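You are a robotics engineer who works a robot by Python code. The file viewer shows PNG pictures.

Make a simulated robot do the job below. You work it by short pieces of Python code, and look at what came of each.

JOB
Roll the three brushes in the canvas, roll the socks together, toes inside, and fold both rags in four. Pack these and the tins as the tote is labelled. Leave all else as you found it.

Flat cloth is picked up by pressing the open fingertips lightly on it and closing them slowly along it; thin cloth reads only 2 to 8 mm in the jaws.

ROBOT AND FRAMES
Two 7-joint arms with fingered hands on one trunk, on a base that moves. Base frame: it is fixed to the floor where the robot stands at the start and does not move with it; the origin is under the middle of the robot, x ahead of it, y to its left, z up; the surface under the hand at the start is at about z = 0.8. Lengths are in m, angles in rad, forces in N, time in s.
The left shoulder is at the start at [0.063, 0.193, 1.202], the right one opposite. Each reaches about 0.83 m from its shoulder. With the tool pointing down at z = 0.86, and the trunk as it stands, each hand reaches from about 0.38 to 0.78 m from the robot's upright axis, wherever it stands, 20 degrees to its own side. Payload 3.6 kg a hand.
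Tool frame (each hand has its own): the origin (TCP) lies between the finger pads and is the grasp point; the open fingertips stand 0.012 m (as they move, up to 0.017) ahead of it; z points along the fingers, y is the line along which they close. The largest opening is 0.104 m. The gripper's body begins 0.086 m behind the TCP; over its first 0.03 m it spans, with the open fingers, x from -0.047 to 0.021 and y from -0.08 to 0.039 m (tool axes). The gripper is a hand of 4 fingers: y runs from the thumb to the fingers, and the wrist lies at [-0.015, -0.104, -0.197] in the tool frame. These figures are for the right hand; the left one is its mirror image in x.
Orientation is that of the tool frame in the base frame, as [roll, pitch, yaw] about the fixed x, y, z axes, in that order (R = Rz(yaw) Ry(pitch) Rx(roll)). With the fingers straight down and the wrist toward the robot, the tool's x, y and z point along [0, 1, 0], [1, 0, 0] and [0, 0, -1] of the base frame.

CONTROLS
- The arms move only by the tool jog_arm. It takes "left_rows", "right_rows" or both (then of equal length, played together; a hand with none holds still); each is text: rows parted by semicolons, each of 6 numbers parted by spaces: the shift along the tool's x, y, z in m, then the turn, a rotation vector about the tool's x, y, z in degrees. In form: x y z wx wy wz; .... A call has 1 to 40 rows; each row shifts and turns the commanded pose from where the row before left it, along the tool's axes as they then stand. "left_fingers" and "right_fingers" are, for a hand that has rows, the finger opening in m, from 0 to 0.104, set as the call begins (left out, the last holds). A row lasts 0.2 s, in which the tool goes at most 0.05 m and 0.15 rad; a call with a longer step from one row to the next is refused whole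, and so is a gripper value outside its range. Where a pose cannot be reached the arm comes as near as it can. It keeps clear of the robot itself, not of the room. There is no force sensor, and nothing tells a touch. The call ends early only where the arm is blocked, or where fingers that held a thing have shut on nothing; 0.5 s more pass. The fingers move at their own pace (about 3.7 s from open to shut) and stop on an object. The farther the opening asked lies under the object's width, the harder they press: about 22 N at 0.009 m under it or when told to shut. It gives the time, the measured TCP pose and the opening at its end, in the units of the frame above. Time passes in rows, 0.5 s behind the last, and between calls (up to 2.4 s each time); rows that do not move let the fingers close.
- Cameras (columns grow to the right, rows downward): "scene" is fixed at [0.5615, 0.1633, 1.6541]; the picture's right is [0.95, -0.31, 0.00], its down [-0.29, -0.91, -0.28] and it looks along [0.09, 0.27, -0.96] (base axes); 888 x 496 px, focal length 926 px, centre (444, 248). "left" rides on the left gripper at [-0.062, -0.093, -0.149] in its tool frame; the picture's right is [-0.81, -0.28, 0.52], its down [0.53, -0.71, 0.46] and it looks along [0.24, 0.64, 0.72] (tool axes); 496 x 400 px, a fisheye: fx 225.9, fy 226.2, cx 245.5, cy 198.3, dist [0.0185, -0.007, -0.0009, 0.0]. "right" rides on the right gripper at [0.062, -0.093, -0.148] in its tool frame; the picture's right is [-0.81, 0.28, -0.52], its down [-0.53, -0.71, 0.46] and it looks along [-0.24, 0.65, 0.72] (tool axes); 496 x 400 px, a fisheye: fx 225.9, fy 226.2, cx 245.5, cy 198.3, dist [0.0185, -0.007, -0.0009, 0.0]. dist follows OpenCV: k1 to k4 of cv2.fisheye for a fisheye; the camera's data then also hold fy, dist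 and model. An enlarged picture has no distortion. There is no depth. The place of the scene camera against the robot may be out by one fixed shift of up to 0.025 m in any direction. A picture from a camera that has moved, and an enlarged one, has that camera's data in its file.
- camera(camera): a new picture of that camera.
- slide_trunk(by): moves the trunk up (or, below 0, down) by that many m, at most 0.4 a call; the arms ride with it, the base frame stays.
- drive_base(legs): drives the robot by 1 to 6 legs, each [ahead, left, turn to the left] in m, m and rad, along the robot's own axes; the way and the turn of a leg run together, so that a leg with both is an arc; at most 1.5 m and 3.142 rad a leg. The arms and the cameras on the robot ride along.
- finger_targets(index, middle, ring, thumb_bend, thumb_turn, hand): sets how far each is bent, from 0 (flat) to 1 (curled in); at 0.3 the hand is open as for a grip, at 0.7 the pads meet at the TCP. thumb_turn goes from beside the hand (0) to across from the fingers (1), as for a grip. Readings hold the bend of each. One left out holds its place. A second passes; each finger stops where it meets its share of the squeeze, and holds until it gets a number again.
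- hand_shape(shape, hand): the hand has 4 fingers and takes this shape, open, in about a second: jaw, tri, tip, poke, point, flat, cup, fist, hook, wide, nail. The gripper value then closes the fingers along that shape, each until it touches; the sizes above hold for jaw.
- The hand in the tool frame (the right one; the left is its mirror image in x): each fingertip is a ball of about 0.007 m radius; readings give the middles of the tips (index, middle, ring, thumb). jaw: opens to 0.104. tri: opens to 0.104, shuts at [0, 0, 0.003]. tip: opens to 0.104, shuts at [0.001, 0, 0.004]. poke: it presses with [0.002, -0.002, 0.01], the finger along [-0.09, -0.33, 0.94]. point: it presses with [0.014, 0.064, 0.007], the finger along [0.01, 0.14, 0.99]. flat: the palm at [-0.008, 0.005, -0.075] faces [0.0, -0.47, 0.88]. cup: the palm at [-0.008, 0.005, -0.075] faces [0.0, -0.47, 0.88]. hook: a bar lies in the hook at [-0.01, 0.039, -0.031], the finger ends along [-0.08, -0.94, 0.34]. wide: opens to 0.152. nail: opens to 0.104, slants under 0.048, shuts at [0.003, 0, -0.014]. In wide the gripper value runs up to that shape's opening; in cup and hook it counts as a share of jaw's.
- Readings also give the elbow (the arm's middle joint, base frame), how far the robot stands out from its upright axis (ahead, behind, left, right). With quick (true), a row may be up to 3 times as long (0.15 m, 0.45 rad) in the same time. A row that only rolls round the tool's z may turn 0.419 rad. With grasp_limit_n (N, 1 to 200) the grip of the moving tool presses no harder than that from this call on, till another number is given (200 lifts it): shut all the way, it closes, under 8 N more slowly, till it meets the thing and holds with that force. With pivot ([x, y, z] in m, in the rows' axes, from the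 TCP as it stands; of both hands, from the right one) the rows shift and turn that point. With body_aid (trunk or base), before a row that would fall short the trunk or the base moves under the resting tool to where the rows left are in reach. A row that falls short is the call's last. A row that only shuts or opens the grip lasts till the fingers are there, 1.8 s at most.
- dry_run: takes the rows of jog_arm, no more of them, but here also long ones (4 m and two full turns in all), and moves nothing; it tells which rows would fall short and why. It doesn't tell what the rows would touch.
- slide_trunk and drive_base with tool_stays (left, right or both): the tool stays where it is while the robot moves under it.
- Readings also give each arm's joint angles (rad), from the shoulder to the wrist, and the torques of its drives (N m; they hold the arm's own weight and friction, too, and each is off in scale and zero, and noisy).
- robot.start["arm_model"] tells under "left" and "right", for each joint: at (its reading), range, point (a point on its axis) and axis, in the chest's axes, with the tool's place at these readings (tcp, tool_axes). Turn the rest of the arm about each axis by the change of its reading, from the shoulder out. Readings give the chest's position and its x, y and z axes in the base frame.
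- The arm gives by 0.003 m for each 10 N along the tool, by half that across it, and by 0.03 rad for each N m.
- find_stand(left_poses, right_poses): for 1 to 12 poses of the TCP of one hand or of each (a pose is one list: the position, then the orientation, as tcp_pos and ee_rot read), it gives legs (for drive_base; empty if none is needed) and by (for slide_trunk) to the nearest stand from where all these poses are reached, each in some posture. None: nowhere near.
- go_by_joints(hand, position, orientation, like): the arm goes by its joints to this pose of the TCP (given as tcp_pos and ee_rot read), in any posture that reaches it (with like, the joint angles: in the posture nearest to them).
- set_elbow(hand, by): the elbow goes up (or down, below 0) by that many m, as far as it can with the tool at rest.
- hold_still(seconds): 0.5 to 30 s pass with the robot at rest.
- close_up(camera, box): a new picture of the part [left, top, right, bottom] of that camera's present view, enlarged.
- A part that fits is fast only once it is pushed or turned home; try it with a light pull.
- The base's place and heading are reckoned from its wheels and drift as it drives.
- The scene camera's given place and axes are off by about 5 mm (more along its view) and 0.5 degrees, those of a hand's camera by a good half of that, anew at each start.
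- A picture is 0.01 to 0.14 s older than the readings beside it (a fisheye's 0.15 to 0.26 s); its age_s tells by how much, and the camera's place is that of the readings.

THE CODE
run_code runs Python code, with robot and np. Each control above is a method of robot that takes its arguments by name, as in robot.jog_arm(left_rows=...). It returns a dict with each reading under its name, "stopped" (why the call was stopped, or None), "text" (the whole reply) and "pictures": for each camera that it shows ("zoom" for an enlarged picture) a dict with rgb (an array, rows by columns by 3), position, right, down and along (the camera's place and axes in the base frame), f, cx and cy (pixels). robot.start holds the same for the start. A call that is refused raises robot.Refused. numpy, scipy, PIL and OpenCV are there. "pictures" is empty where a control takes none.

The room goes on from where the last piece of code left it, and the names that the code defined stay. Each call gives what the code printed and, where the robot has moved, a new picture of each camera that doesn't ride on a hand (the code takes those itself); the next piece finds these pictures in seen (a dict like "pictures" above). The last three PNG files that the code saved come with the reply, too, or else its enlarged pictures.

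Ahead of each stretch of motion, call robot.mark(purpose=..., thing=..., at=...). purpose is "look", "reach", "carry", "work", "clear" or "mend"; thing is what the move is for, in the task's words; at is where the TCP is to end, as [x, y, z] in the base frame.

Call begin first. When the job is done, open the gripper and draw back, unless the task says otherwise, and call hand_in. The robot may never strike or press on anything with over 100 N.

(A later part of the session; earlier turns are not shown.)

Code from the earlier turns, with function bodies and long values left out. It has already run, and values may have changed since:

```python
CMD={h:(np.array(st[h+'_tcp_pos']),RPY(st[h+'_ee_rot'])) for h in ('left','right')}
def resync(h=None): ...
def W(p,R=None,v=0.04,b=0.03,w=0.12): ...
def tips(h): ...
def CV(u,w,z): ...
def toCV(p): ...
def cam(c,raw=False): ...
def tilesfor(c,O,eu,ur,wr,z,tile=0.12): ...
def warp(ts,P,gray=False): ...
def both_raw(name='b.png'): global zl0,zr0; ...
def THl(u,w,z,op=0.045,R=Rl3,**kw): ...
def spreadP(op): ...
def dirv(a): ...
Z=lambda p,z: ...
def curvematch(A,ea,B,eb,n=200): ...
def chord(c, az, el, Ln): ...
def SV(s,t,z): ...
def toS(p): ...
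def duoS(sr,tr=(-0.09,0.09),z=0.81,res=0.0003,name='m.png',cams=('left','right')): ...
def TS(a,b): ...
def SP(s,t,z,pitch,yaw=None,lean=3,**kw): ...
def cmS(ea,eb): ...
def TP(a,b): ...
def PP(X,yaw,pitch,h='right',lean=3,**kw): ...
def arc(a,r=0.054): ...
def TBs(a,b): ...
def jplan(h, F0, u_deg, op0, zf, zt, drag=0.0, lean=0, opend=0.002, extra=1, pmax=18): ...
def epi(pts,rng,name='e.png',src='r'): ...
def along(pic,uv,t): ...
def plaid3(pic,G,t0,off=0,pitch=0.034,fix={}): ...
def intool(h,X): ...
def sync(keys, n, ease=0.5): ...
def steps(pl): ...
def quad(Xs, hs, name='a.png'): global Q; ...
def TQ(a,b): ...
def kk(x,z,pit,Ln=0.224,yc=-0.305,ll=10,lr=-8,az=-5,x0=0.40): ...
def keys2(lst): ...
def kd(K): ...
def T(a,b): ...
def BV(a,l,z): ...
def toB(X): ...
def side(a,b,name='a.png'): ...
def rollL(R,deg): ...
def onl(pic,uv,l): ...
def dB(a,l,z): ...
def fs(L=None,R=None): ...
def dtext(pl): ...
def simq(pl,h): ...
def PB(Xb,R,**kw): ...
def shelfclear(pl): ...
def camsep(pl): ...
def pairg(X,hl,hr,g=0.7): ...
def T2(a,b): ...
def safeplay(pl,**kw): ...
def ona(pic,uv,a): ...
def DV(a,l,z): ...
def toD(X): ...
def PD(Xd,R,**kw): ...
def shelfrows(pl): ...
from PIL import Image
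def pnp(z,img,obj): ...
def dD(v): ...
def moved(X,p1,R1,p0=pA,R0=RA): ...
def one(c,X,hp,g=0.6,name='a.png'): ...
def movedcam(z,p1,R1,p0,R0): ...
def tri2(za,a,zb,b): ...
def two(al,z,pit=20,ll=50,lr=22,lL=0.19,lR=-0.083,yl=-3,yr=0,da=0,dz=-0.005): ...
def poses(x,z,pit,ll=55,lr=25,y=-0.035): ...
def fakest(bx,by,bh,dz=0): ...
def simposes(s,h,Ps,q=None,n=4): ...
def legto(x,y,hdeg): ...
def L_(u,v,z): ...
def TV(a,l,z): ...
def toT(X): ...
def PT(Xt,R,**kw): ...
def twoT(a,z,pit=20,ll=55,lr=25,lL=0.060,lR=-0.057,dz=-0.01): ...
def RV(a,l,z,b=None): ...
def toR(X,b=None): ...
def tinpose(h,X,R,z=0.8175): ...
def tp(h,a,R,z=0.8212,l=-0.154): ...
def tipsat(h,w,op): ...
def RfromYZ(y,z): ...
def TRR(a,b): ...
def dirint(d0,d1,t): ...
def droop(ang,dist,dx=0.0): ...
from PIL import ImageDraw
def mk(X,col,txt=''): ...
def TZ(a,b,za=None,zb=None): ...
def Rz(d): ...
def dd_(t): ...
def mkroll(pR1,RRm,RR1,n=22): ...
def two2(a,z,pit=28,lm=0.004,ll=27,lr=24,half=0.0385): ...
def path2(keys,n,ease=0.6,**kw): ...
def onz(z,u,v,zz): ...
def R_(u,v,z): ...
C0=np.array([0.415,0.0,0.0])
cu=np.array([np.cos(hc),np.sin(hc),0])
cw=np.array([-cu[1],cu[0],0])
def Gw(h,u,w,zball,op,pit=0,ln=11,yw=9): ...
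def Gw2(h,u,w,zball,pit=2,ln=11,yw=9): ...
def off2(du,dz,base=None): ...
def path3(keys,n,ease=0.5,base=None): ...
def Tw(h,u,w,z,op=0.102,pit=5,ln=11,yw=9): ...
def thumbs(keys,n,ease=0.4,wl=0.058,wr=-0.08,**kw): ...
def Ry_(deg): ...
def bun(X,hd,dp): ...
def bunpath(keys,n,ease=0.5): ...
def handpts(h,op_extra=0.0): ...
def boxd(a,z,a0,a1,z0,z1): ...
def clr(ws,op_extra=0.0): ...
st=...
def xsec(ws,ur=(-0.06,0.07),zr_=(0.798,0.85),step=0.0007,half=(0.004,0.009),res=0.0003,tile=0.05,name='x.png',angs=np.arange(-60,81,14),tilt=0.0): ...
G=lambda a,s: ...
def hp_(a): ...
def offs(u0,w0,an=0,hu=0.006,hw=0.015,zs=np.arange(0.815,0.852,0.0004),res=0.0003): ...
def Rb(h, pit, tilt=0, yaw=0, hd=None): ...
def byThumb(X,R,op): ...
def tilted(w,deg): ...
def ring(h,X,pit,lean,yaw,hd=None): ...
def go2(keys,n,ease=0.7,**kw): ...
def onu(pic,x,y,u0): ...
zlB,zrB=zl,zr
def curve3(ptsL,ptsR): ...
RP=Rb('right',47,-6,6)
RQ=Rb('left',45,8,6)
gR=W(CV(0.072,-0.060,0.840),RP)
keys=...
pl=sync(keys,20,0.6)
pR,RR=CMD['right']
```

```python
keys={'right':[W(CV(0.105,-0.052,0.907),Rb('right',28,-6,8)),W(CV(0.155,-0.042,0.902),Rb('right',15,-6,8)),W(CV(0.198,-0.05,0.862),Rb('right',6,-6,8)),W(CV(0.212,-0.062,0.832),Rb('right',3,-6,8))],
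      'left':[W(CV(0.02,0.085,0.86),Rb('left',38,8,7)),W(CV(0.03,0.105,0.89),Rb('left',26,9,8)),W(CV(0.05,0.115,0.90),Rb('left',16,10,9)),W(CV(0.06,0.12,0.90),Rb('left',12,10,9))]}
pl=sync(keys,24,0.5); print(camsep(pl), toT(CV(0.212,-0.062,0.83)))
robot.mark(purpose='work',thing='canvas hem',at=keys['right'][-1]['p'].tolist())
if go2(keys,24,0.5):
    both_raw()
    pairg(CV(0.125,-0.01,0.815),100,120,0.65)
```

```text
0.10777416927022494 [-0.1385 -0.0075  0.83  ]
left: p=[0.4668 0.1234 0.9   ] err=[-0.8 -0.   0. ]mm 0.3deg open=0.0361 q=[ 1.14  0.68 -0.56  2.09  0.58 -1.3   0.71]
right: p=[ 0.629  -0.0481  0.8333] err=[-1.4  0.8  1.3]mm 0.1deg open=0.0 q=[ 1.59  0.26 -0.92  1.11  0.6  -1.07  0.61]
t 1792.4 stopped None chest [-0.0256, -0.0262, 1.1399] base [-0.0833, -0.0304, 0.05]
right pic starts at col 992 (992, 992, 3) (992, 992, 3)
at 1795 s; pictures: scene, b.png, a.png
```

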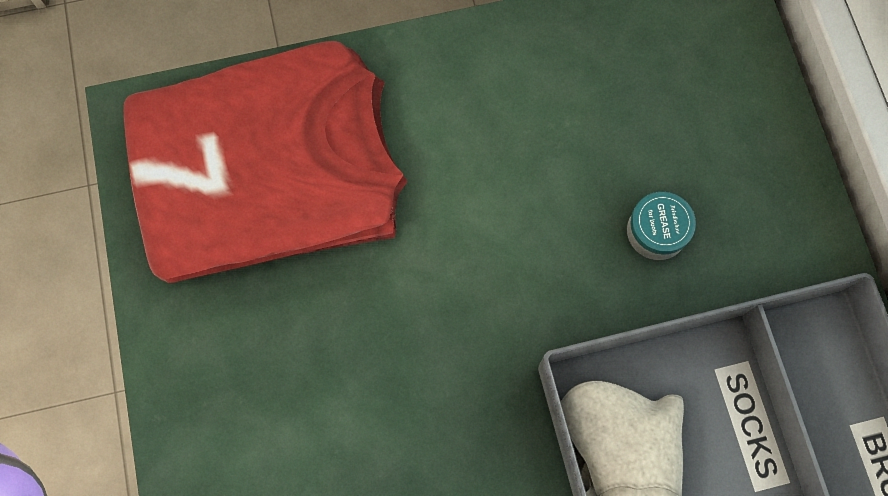

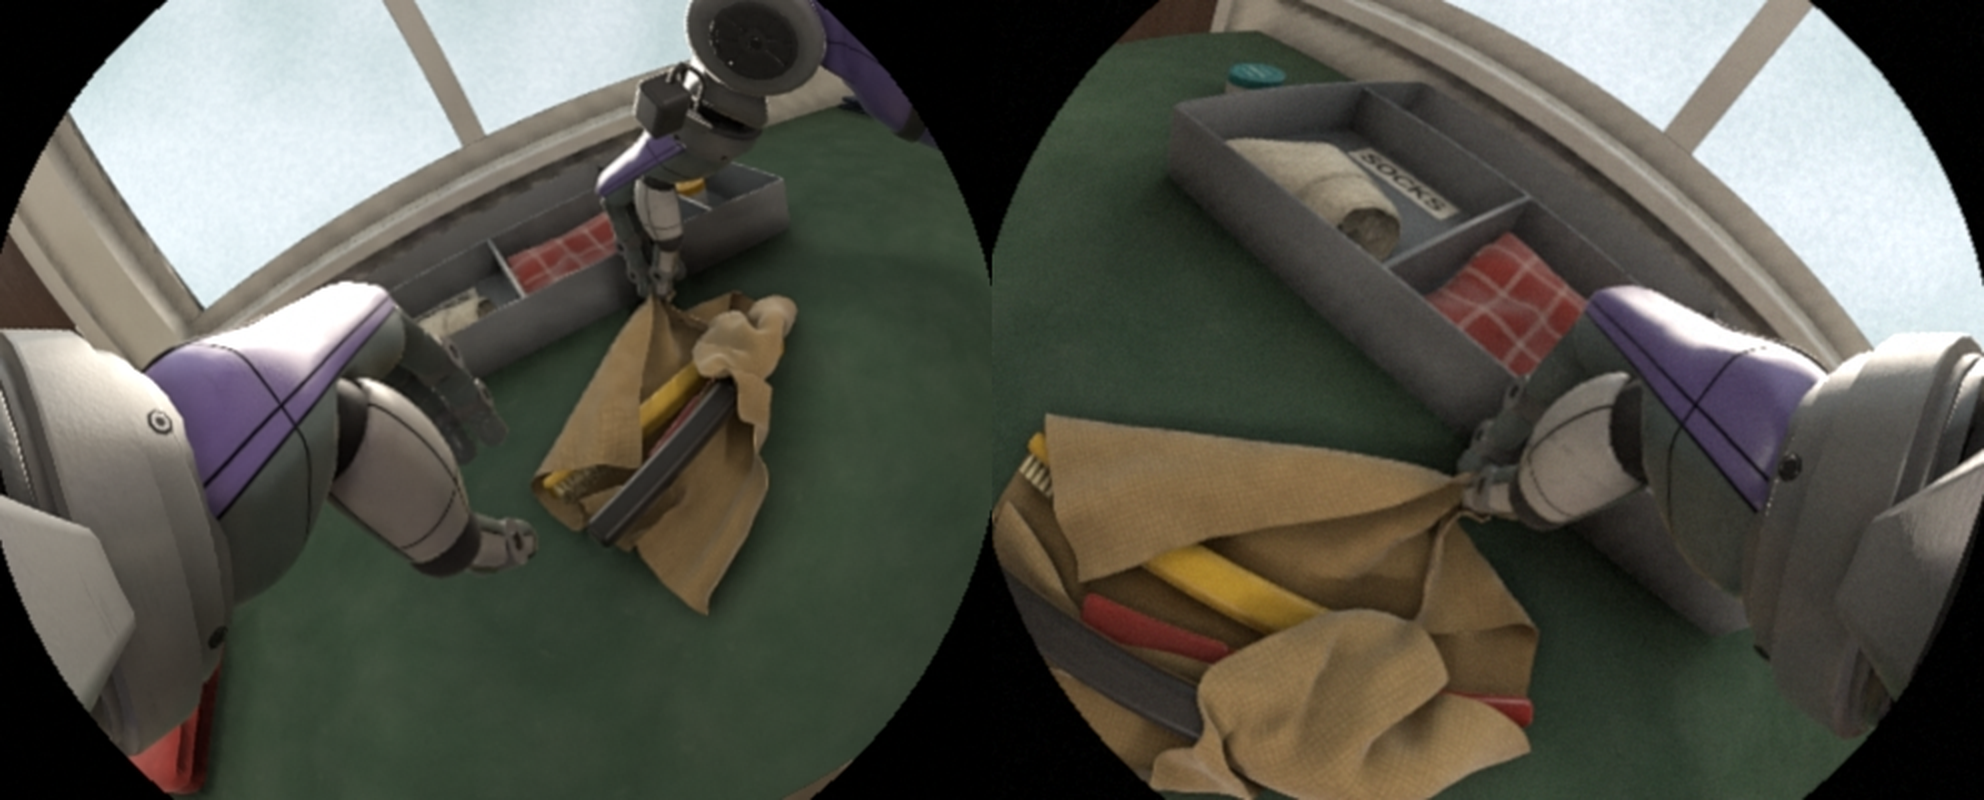

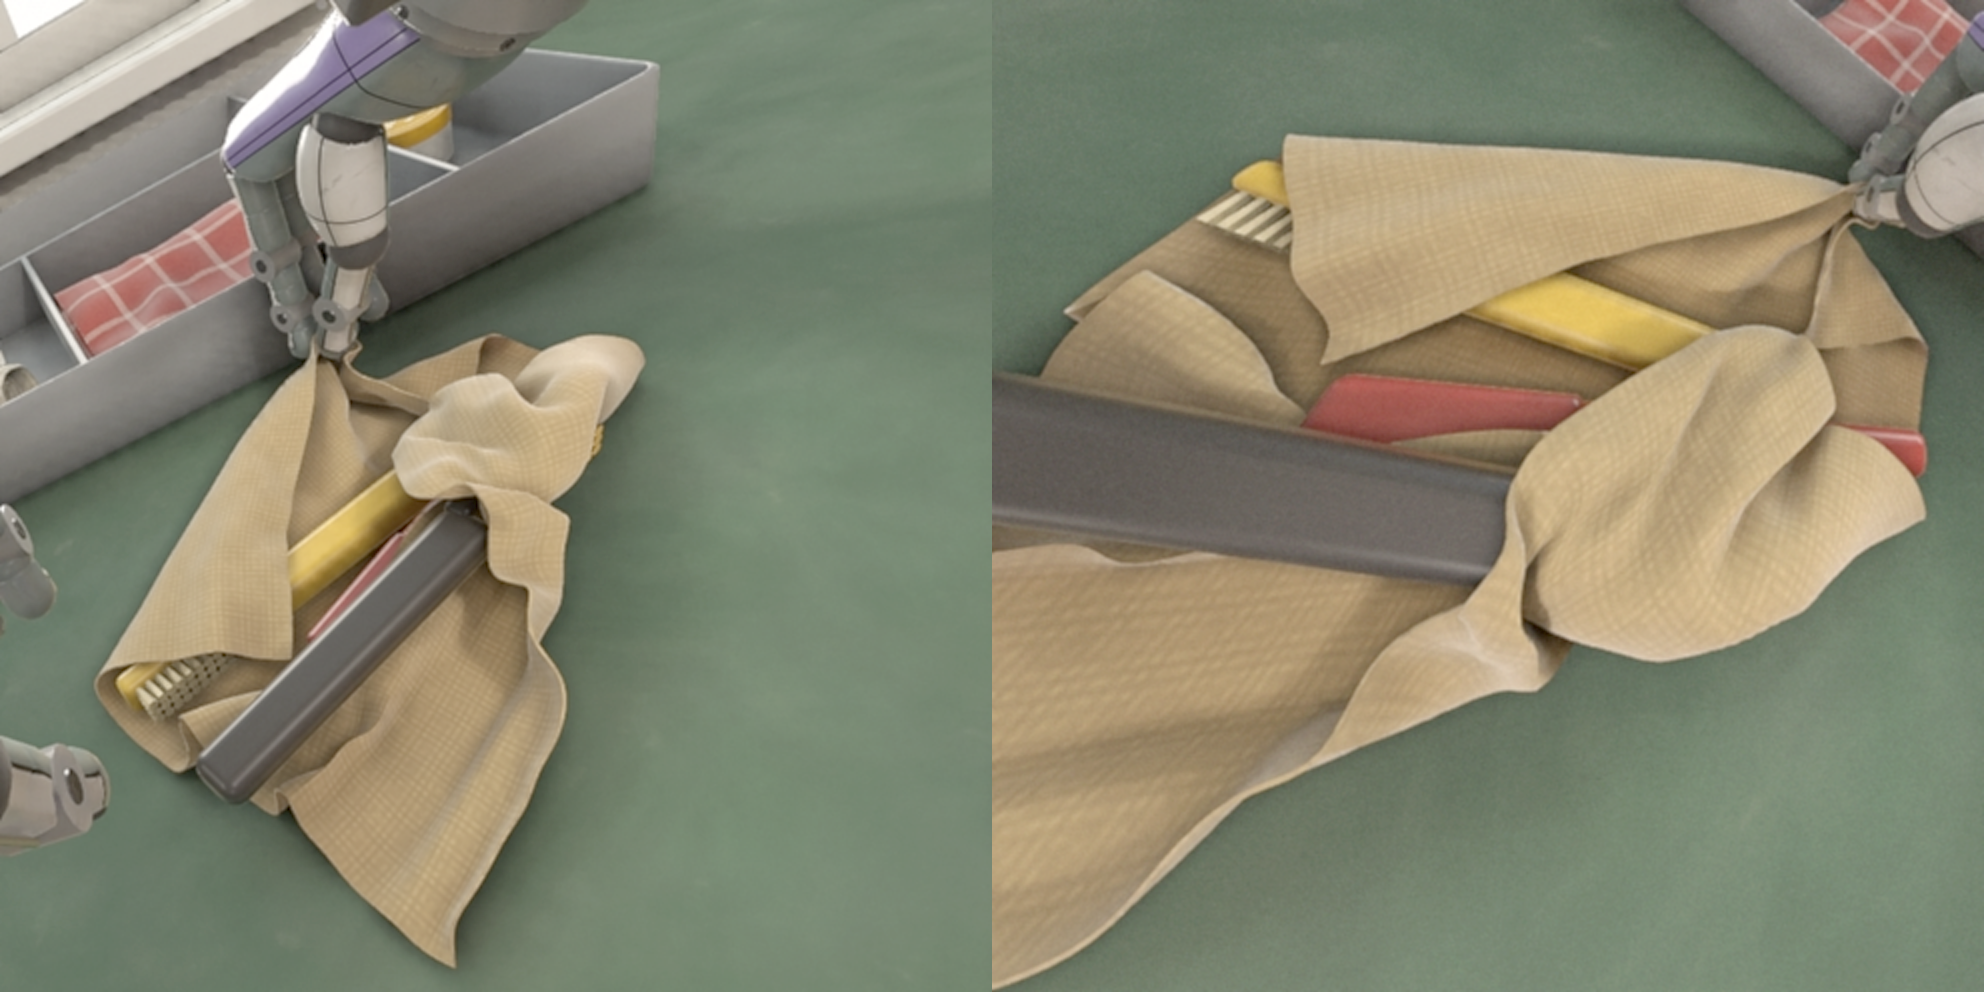

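```python
pR,RR=CMD['right']
robot.mark(purpose='clear',thing='canvas hem',at=CV(0.11,-0.14,0.90).tolist())
go2({'right':[W(pR+[0,0,-0.008],RR)]},4,0.5,rf=0.03)
keys={'right':[W(CV(0.205,-0.07,0.86),Rb('right',5,-6,8)),W(CV(0.16,-0.11,0.895),Rb('right',8,-8,9)),W(CV(0.115,-0.14,0.90),Rb('right',10,-10,10))]}
if go2(keys,13,0.7):
    pairg(CV(0.125,-0.01,0.815),105,115,0.65)
```

```text
left: p=[0.4667 0.1233 0.9   ] err=[-0.9 -0.1  0. ]mm 0.3deg open=0.0361 q=[ 1.14  0.68 -0.56  2.09  0.58 -1.3   0.71]
right: p=[ 0.6293 -0.0485  0.8248] err=[-1.1  0.4  0.8]mm 0.2deg open=0.0336 q=[ 1.58  0.26 -0.93  1.1   0.59 -1.05  0.61]
t 1796.0 stopped None chest [-0.0255, -0.0263, 1.1399] base [-0.0833, -0.0304, 0.05]
left: p=[0.4672 0.1234 0.8997] err=[-0.4 -0.  -0.3]mm 0.3deg open=0.0361 q=[ 1.13  0.68 -0.56  2.09  0.58 -1.3   0.71]
right: p=[ 0.5375 -0.1323  0.9004] err=[-0.8  0.4  0.4]mm 0.2deg open=0.0309 q=[ 1.38  0.72 -0.78  1.84  0.67 -1.18  0.77]
t 1799.3 stopped None chest [-0.0251, -0.0263, 1.1403] base [-0.0833, -0.0304, 0.05]
right pic starts at col 992 (992, 992, 3) (992, 992, 3)
at 1799 s; pictures: scene, a.png
```

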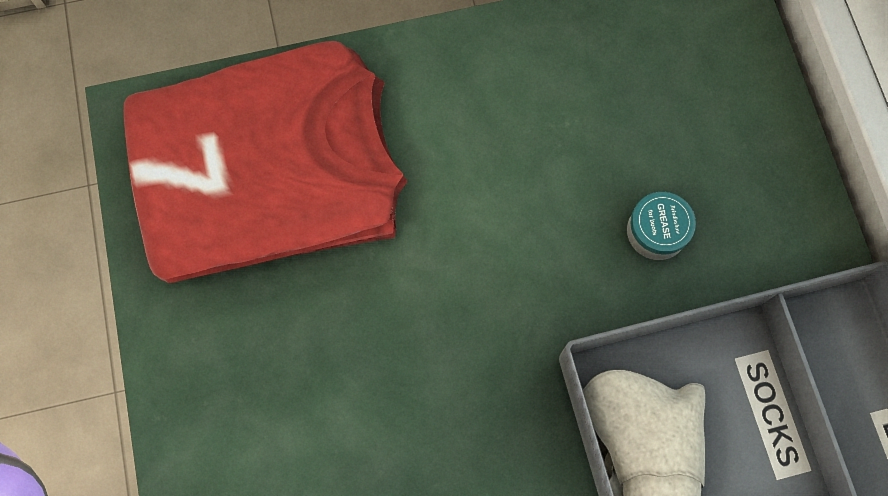

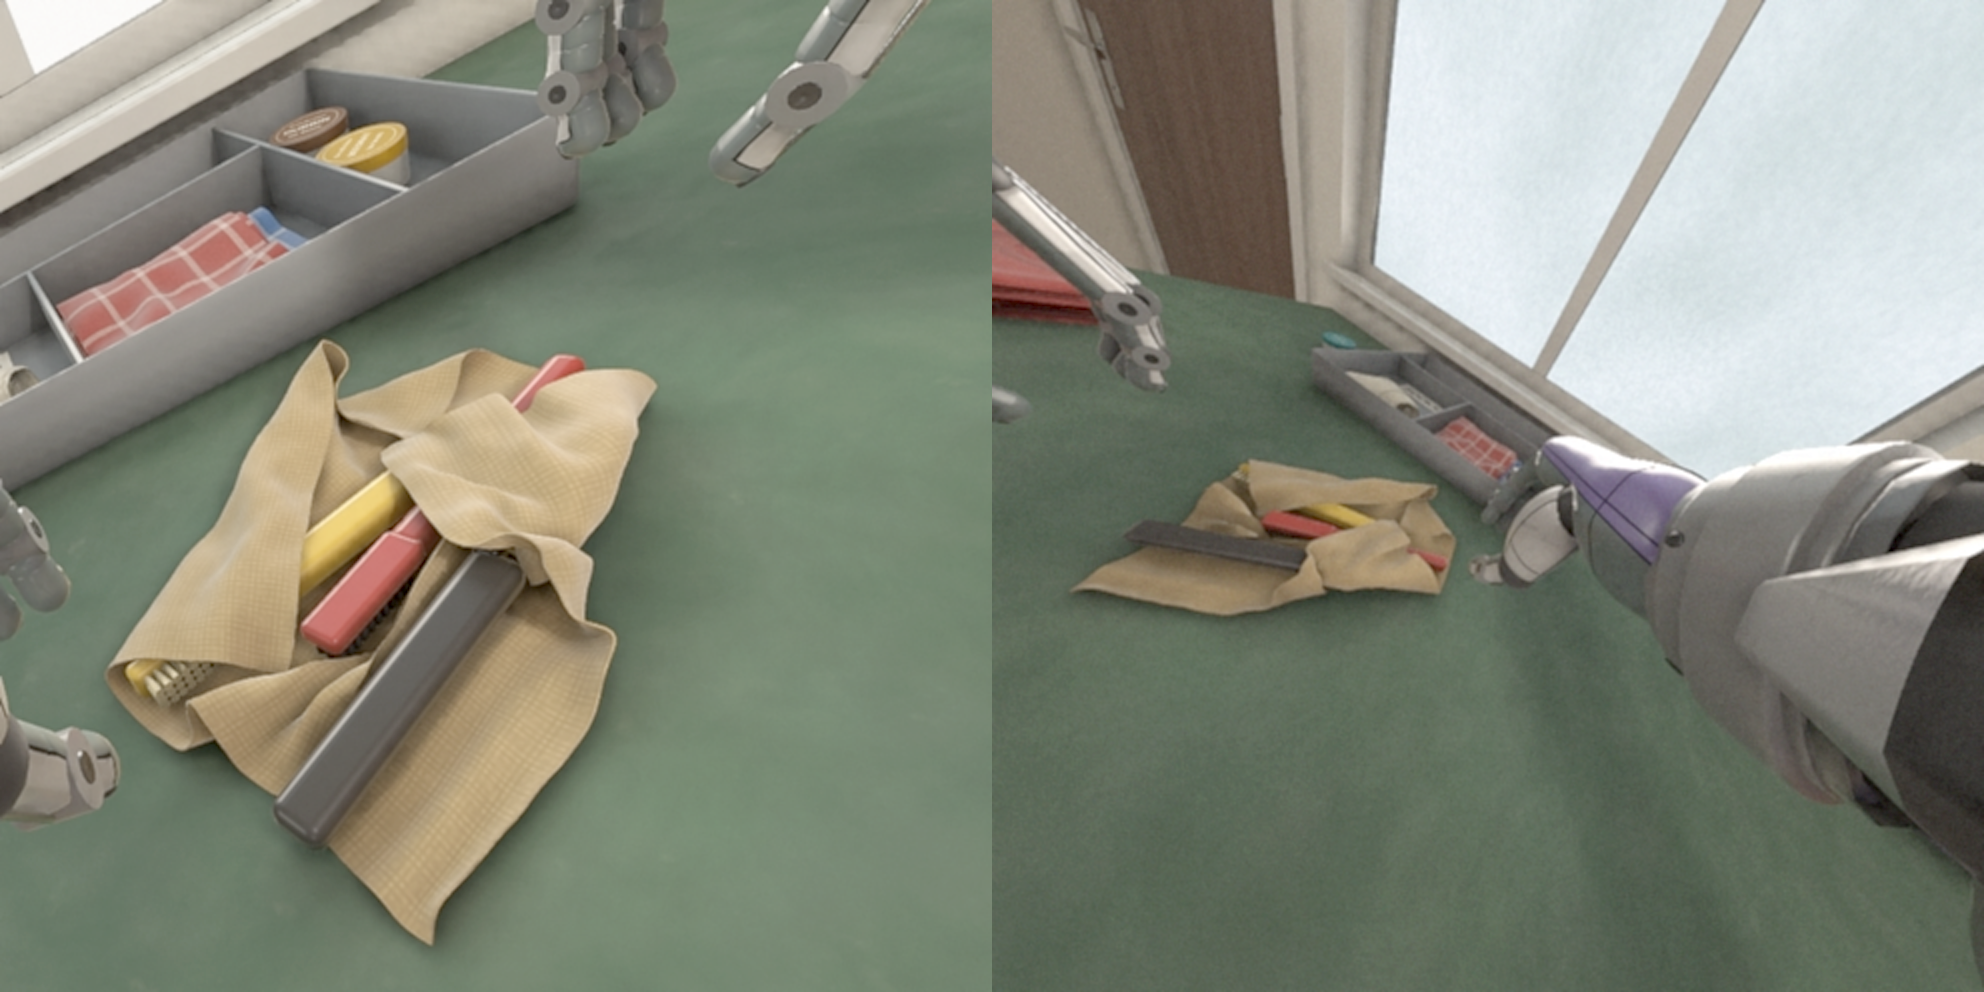

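```python
sc=cam('scene'); s0=robot.start['pictures']['scene']
for nm,a,b in [('near-left corner',(545,354),(568,344)),('divider',(760,306),(779,295))]:
    print(nm,(onz(sc,*b,0.851)-onz(sc,*a,0.851)).round(4))
Image.fromarray(np.hstack([s0['rgb'][240:,500:],sc['rgb'][240:,500:]])).resize((1940,640),Image.LANCZOS).save('s.png')
pairg(CV(0.10,-0.01,0.815),85,85,0.7)
```

```text
near-left corner [0.0222 0.0022 0.    ]
divider [0.0201 0.0041 0.    ]
right pic starts at col 992 (992, 992, 3) (992, 992, 3)
at 1799 s; pictures: s.png, a.png
```

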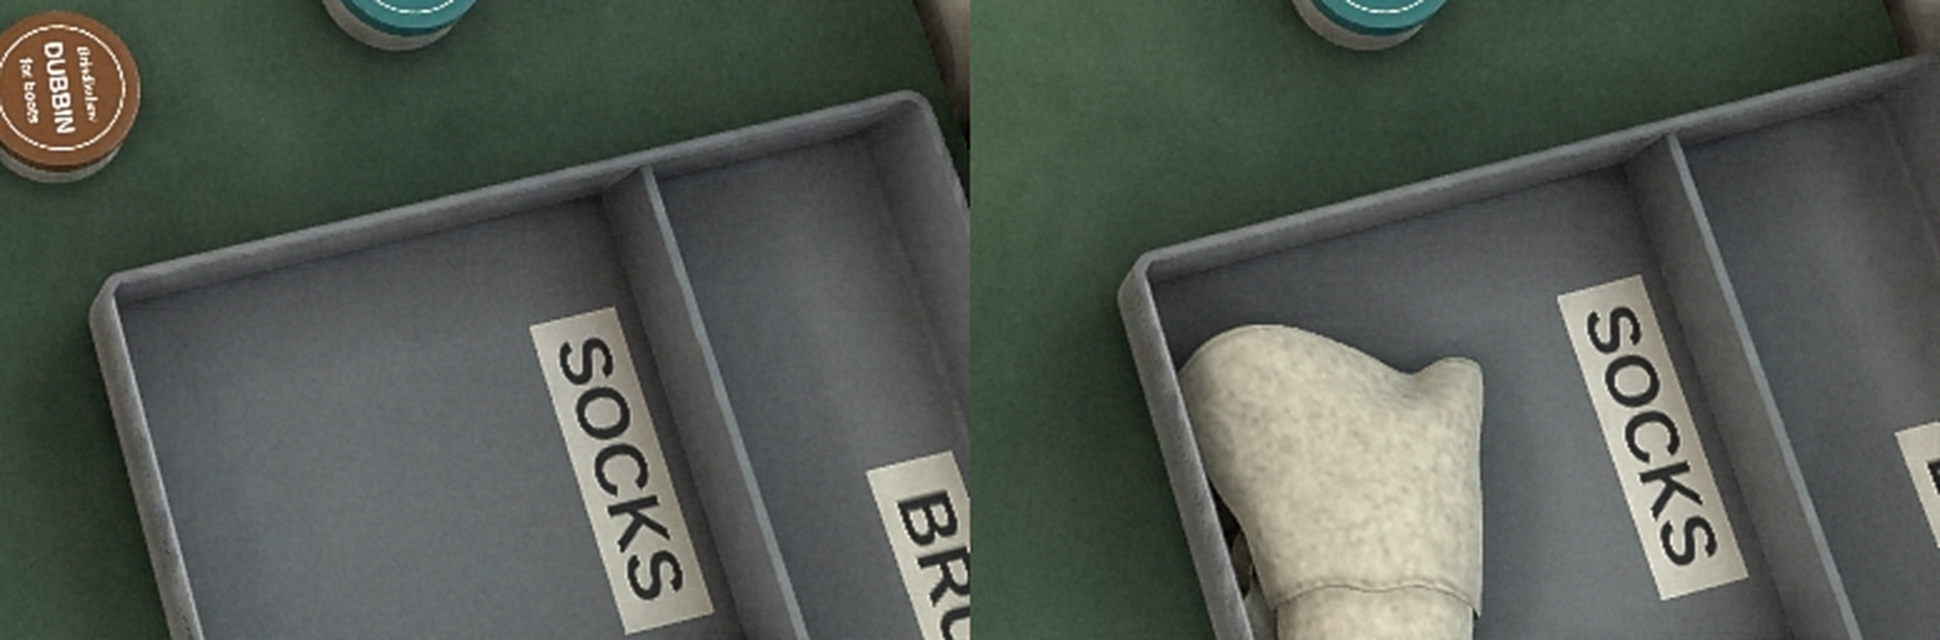

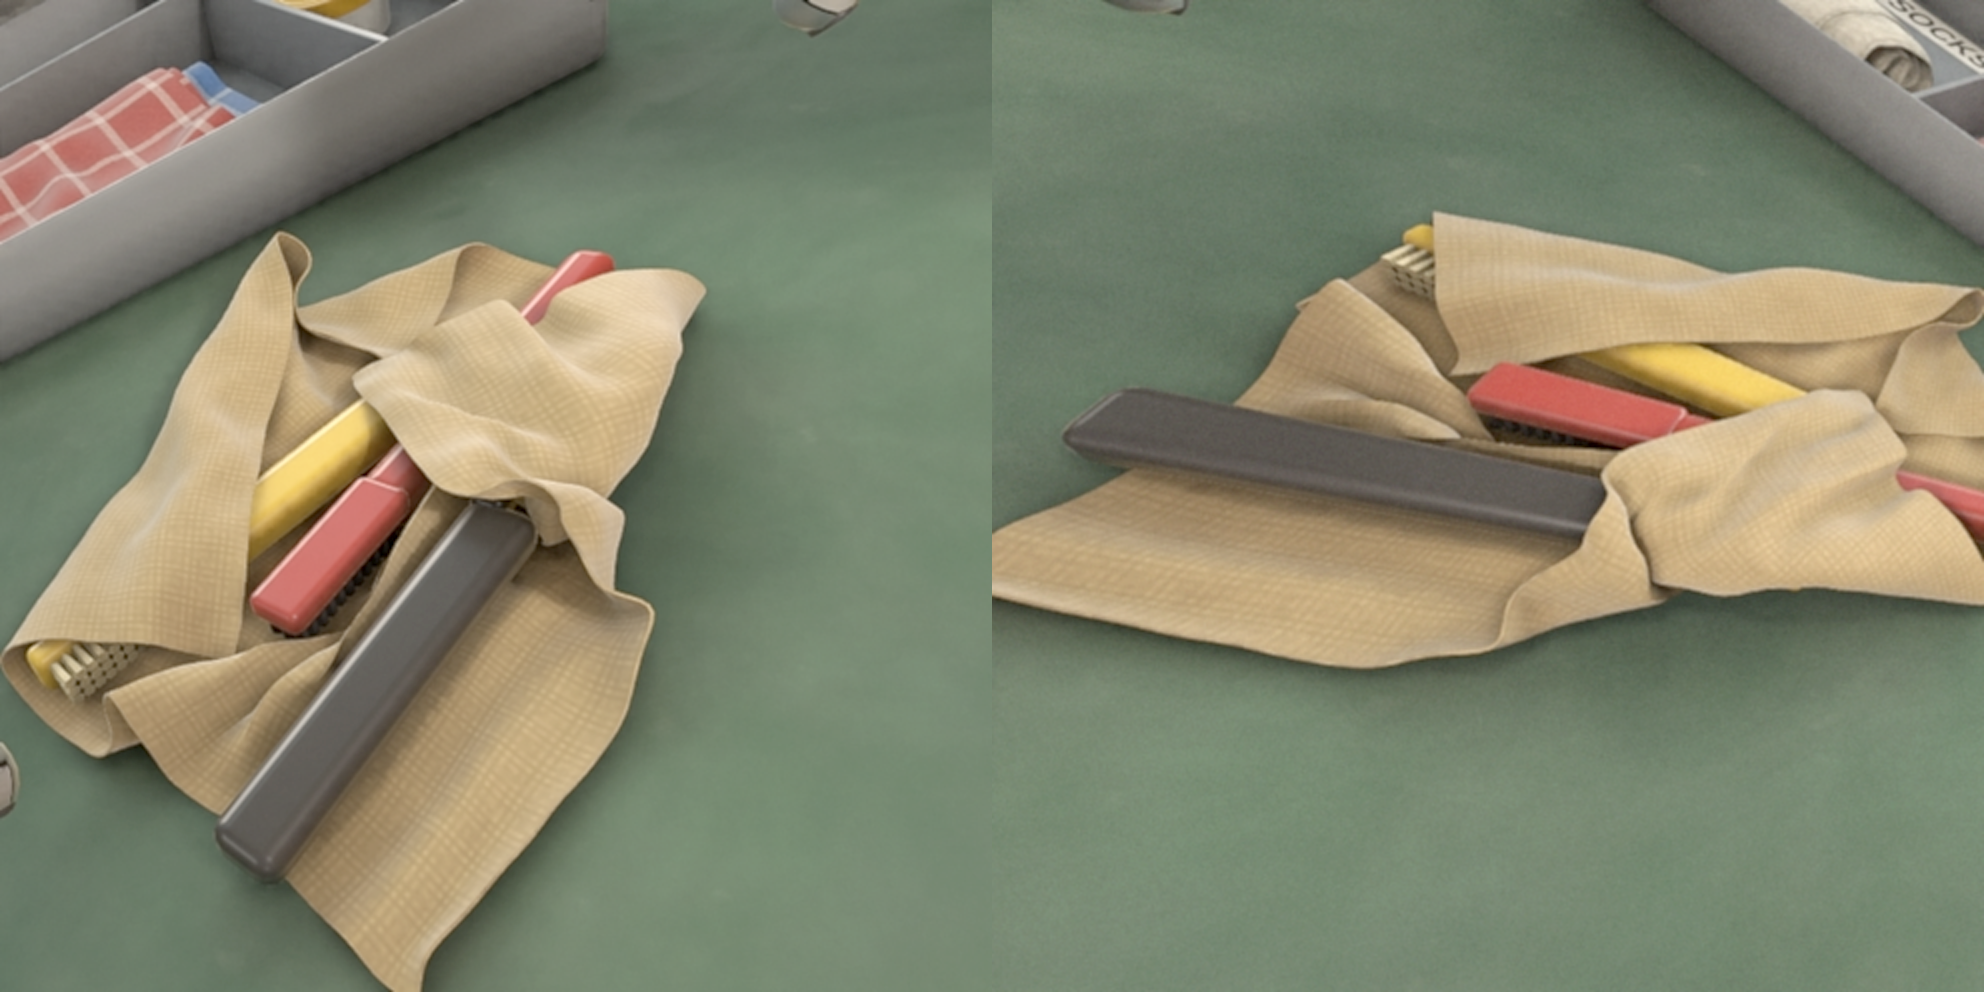

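```python
for nm,a,b in [('blk far-left',(221,826),(1122,393)),('blk near-left',(270,868),(1070,432)),('red head far',(255,598),(1505,366)),('red head near',(296,624),(1473,396)),('red step far',(365,480),(1683,407)),('yel end',(36,652),(1412,232)),('hem L corner',(236,657),(1456,374)),('fold tip',(106,697),(1342,282)),('crumple L',(355,376),(1815,392)),('crumple top',(505,300),(1900,450)),('crumple near',(622,512),(1655,580)),('near edge bend',(652,608),(1500,645))]:
    X,e=TBs(a,b); print(nm,toCV(X).round(4),e)
for zz in (0.815,0.82,0.825,0.83): print(zz,[toCV(L_(x,y,zz)).round(3).tolist() for x,y in [(478,508),(533,526),(598,258),(703,290),(420,990)]],[toCV(R_(x,y,zz)).round(3).tolist() for x,y in [(1600,477),(1590,522)]])
```

```text
blk far-left [0.0373 0.0848 0.8211] [0.0007 0.0007]
blk near-left [0.0256 0.0815 0.8192] [0.0005 0.0005]
red head far [0.0887 0.0391 0.8183] [0.0002 0.0002]
red head near [0.0761 0.036  0.8175] [0.0006 0.0006]
red step far [ 0.1034 -0.0092  0.8199] [0.0009 0.0009]
yel end [0.1118 0.099  0.8201] [0.0008 0.0008]
hem L corner [0.0834 0.0522 0.8081] [0.0003 0.0003]
fold tip [0.0854 0.0898 0.821 ] [0. 0.]
crumple L [ 0.1353 -0.0358  0.8219] [0.0023 0.0023]
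crumple top [ 0.1209 -0.0765  0.8338] [0.0004 0.0004]
crumple near [ 0.0554 -0.0434  0.818 ] [0.0023 0.0023]
near edge bend [ 0.0299 -0.026   0.8167] [0. 0.]
0.815 [[0.078, -0.024, 0.815], [0.064, -0.029, 0.815], [0.132, -0.123, 0.815], [0.099, -0.124, 0.815], [-0.007, 0.072, 0.815]] [[0.075, -0.007, 0.815], [0.064, -0.016, 0.815]]
0.82 [[0.074, -0.021, 0.82], [0.061, -0.025, 0.82], [0.128, -0.118, 0.82], [0.096, -0.119, 0.82], [-0.009, 0.072, 0.82]] [[0.073, -0.01, 0.82], [0.062, -0.018, 0.82]]
0.825 [[0.071, -0.018, 0.825], [0.058, -0.022, 0.825], [0.123, -0.113, 0.825], [0.092, -0.114, 0.825], [-0.01, 0.073, 0.825]] [[0.071, -0.012, 0.825], [0.06, -0.02, 0.825]]
0.83 [[0.067, -0.015, 0.83], [0.055, -0.019, 0.83], [0.118, -0.108, 0.83], [0.088, -0.108, 0.83], [-0.012, 0.074, 0.83]] [[0.069, -0.014, 0.83], [0.058, -0.023, 0.83]]
at 1799 s; pictures: none, as the robot has not moved
```

```python
def ortho2(ur,wr,z,res=0.0004,tile=0.12,cams=('left','right'),name='o.png',g=0.7,stack='h',grid=0.02):
    us=np.arange(ur[1],ur[0],-res); ws=np.arange(wr[1],wr[0],-res); U,Wd=np.meshgrid(us,ws,indexing='ij')
    P=C0*[1,1,0]+U[...,None]*cu+Wd[...,None]*cw+[0,0,z]; ims=[]
    for c in cams:
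        a,ok=warp(tilesfor(c,C0,cu,ur,wr,(z-0.002,z+0.002),tile),P); a=(255*(np.clip(a,0,255)/255)**g).astype(np.uint8); a[~ok]=0
        im=Image.fromarray(a); d=ImageDraw.Draw(im,'RGBA')
        for u in np.arange(np.ceil(ur[0]/grid)*grid,ur[1],grid):
            y=(ur[1]-u)/res; d.line([0,y,im.size[0],y],fill=(255,255,255,60)); d.text((2,y-11),f'{u:.2f}',fill=(255,255,0))
        for w in np.arange(np.ceil(wr[0]/grid)*grid,wr[1],grid):
            x=(wr[1]-w)/res; d.line([x,0,x,im.size[1]],fill=(255,255,255,60)); d.text((x+2,2),f'{w:.2f}',fill=(0,255,255))
        ims.append(np.array(im))
    Image.fromarray(np.hstack(ims) if stack=='h' else np.vstack(ims)).save(name)
ortho2((-0.03,0.24),(-0.17,0.14),0.815,res=0.00032)
```

```text
at 1799 s; pictures: o.png
```

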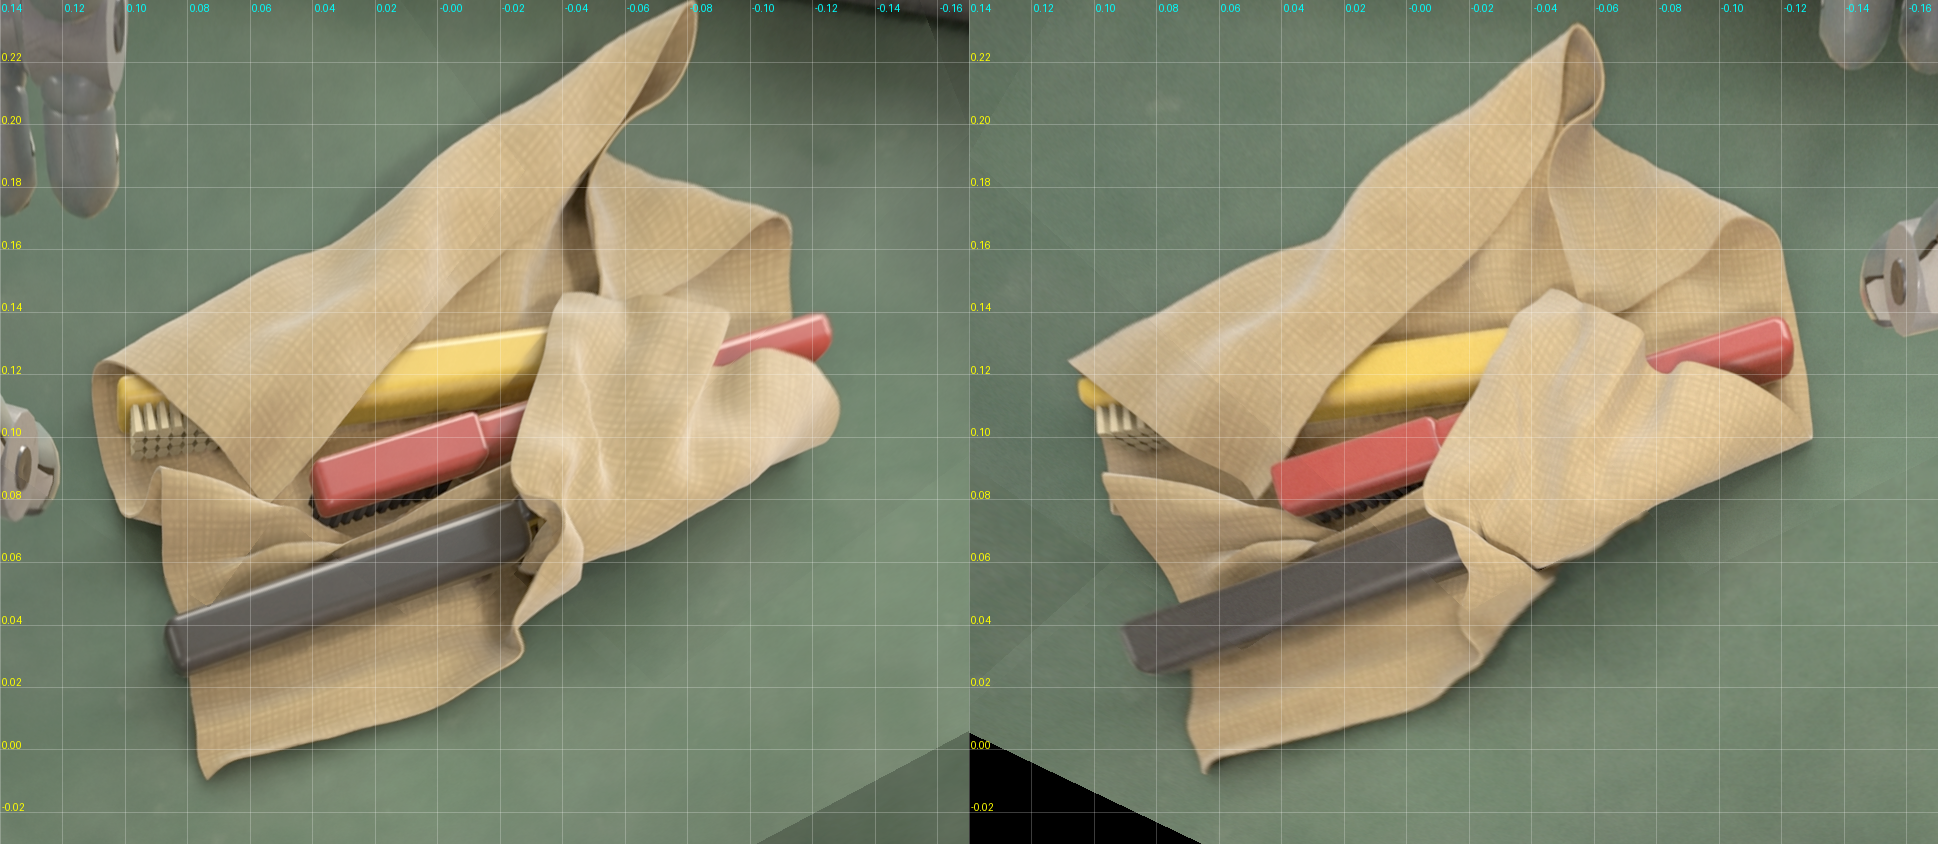

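```python
resync()
RLb=Rb('left',2,4,-20.9); gL=W(CV(0.0368,0.069,0.8182),RLb)
RRp=Rb('right',25,-8,10); gR=byThumb(CV(0.1015,-0.110,0.8108),RRp,0.031)
print([toCV(t).round(4).tolist() for t in tipsat('left',gL,0.025)],[toCV(t).round(4).tolist() for t in tipsat('right',gR,0.031)])
keys={'left':[W(gL['p']+[0.002,0.015,0.055],Rb('left',5,6,-12)),W(gL['p']+[0,0,0.022],RLb)],'right':[W(gR['p']+[0,-0.01,0.05],Rb('right',20,-8,10)),W(gR['p']+[0,0,0.02],RRp)]}
pl=sync(keys,12,0.6); print(camsep(pl))
robot.mark(purpose='mend',thing='black brush',at=gL['p'].tolist())
if go2(keys,12,0.6,lf=0.025):
    pairg(CV(0.04,0.065,0.82),50,45,0.7)
    im=Image.open('a.png').convert('RGB'); d=ImageDraw.Draw(im)
    for t in st['left_fingertips']: mk(gL['p']+RLb@np.array(t),(255,0,0))
    im.save('a.png')
```

```text
[[0.0578, 0.0694, 0.8148], [0.0524, 0.0855, 0.8137], [0.0469, 0.1018, 0.8166], [0.0179, 0.0625, 0.815]] [[0.1426, -0.1012, 0.8306], [0.1448, -0.1179, 0.8282], [0.1453, -0.1353, 0.8294], [0.1017, -0.1099, 0.8104]]
0.08600014561871142
left: p=[0.4476 0.0705 0.8402] err=[ 0.1 -0.6 -0. ]mm 0.3deg open=0.0246 q=[ 1.22  0.35 -0.8   1.95  0.17 -1.83  1.14]
right: p=[ 0.5429 -0.1019  0.8424] err=[ 0.4 -0.4 -0.7]mm 0.3deg open=0.0309 q=[ 1.14  0.64 -0.81  1.86  0.15 -0.92  0.97]
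t 1802.1 stopped None chest [-0.0251, -0.0263, 1.1401] base [-0.0833, -0.0304, 0.05]
right pic starts at col 992 (992, 992, 3) (992, 992, 3)
at 1803 s; pictures: scene, a.png
```

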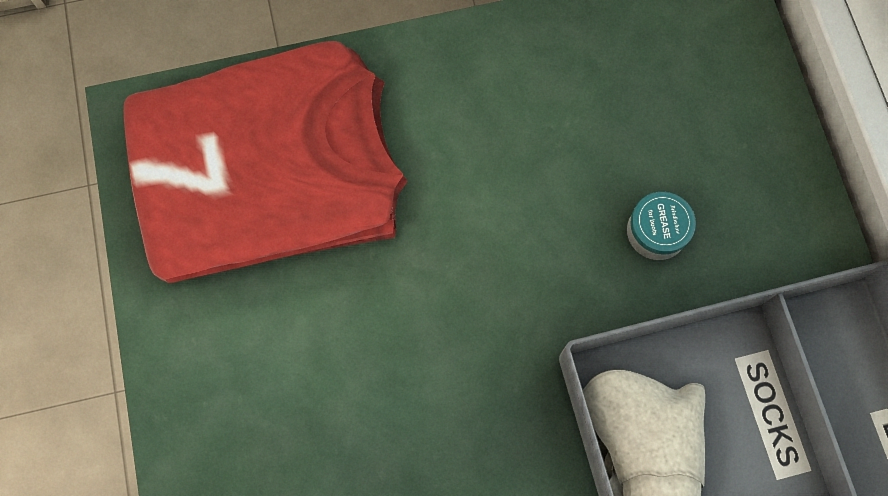

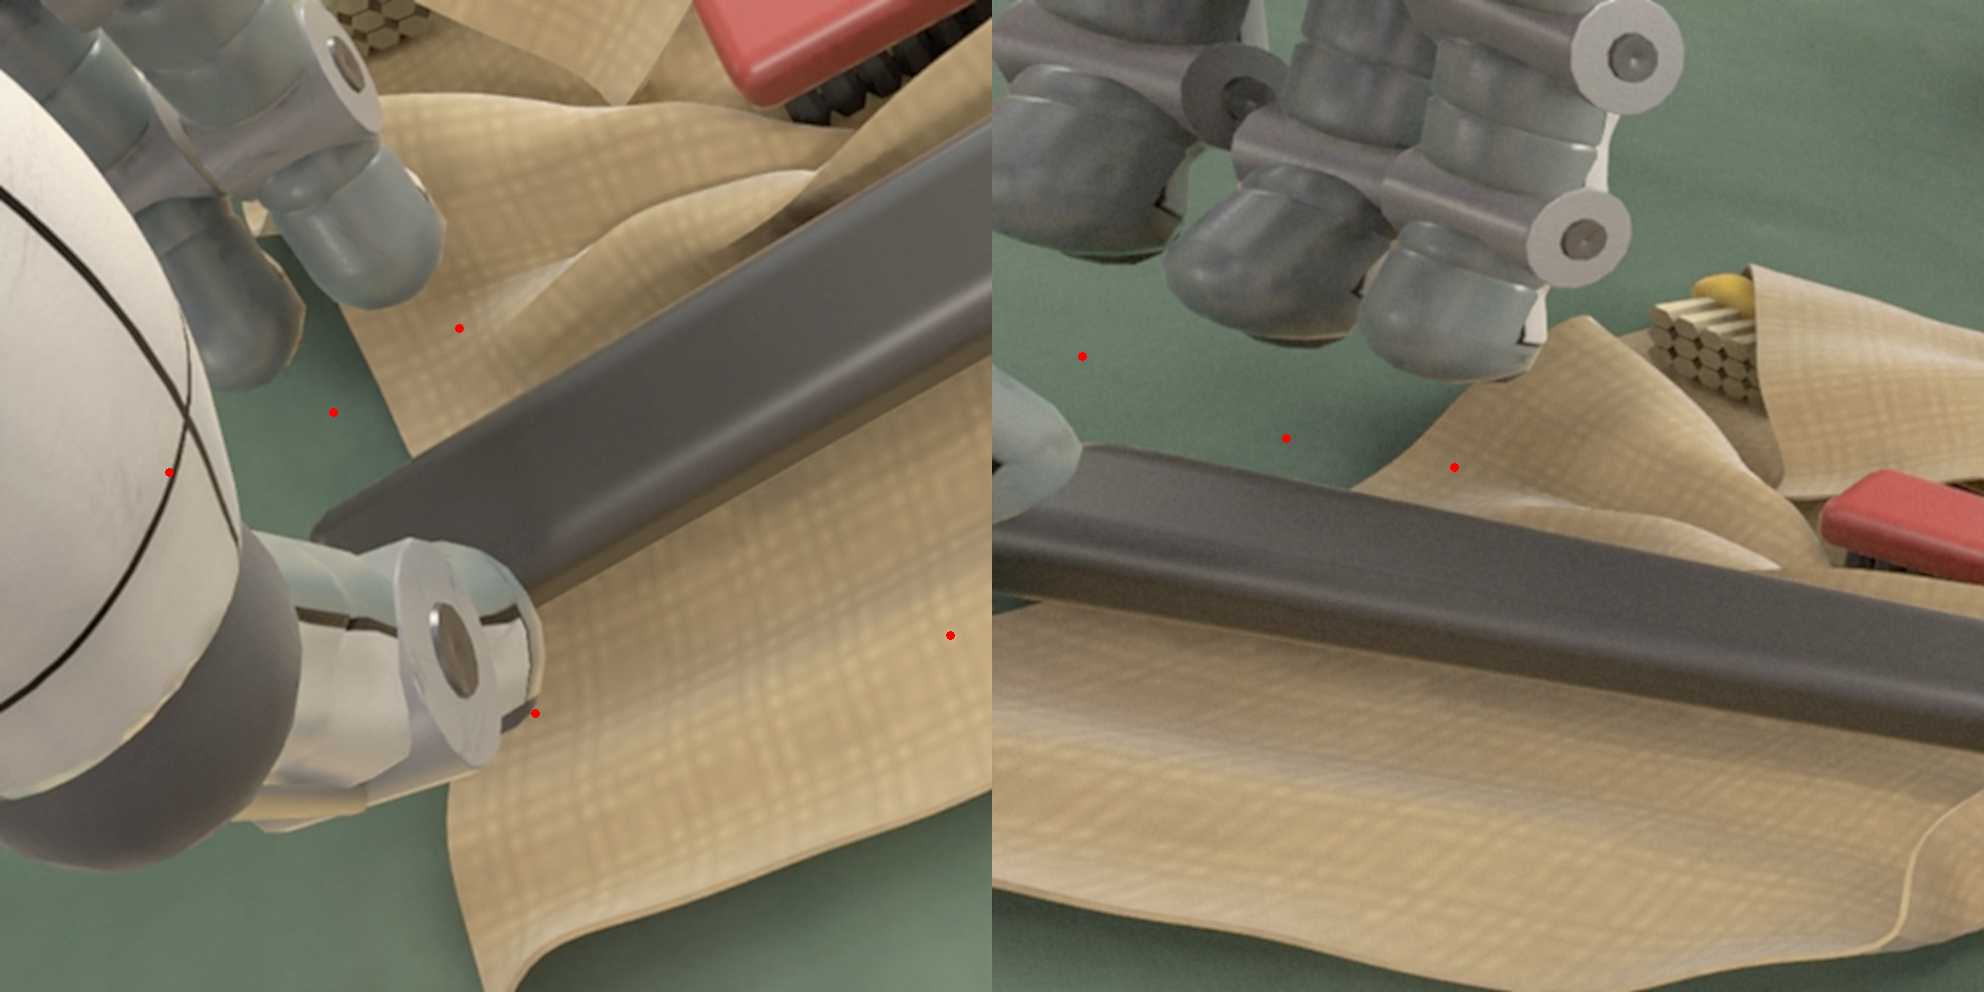

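```python
ax=0.315*cu-0.949*cw
gL=W(gL['p']+0.006*ax+[0,0,0.0005],RLb)
if go2({'left':[gL],'right':[gR]},7,0.8):
    go2({'left':[gL]},4,0.2,lf=0.0,grasp_limit_n=12)
    robot.mark(purpose='mend',thing='black brush',at=(gL['p']-0.04*ax).tolist())
    if 0.01<st['left_opening']<0.022:
        go2({'left':[W(gL['p']-0.04*ax+[0,0,0.003],RLb)]},10,0.5)
    pairg(CV(0.07,-0.02,0.82),110,110,0.65)
```

```text
left: p=[0.4499 0.0656 0.8185] err=[ 0.1  0.1 -0.2]mm 0.3deg open=0.0246 q=[ 1.18  0.34 -0.82  1.91  0.14 -1.77  1.16]
right: p=[ 0.5432 -0.1013  0.8235] err=[0.7 0.2 0.4]mm 0.3deg open=0.0307 q=[ 1.11  0.63 -0.82  1.82  0.11 -0.87  0.98]
t 1804.3 stopped None chest [-0.0252, -0.0262, 1.1401] base [-0.0833, -0.0304, 0.05]
left: p=[0.451  0.0658 0.822 ] err=[1.2 0.3 3.3]mm 0.5deg open=0.0145 q=[ 1.19  0.34 -0.82  1.91  0.13 -1.78  1.16]
right: p=[ 0.543  -0.1015  0.8234] err=[0.5 0.  0.3]mm 0.3deg open=0.0311 q=[ 1.11  0.63 -0.82  1.82  0.11 -0.87  0.98]
t 1805.8 stopped None chest [-0.0254, -0.0262, 1.1401] base [-0.0833, -0.0304, 0.05]
left: p=[0.4356 0.1016 0.8232] err=[ 0.7 -1.1  1.5]mm 0.5deg open=0.0118 q=[ 1.13  0.44 -0.76  2.01  0.18 -1.77  1.14]
right: p=[ 0.543  -0.1016  0.8235] err=[ 0.5 -0.1  0.4]mm 0.3deg open=0.0315 q=[ 1.11  0.63 -0.82  1.82  0.11 -0.87  0.98]
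t 1808.5 stopped None chest [-0.0253, -0.0264, 1.1401] base [-0.0833, -0.0304, 0.05]
right pic starts at col 992 (992, 992, 3) (992, 992, 3)
at 1809 s; pictures: scene, a.png
```

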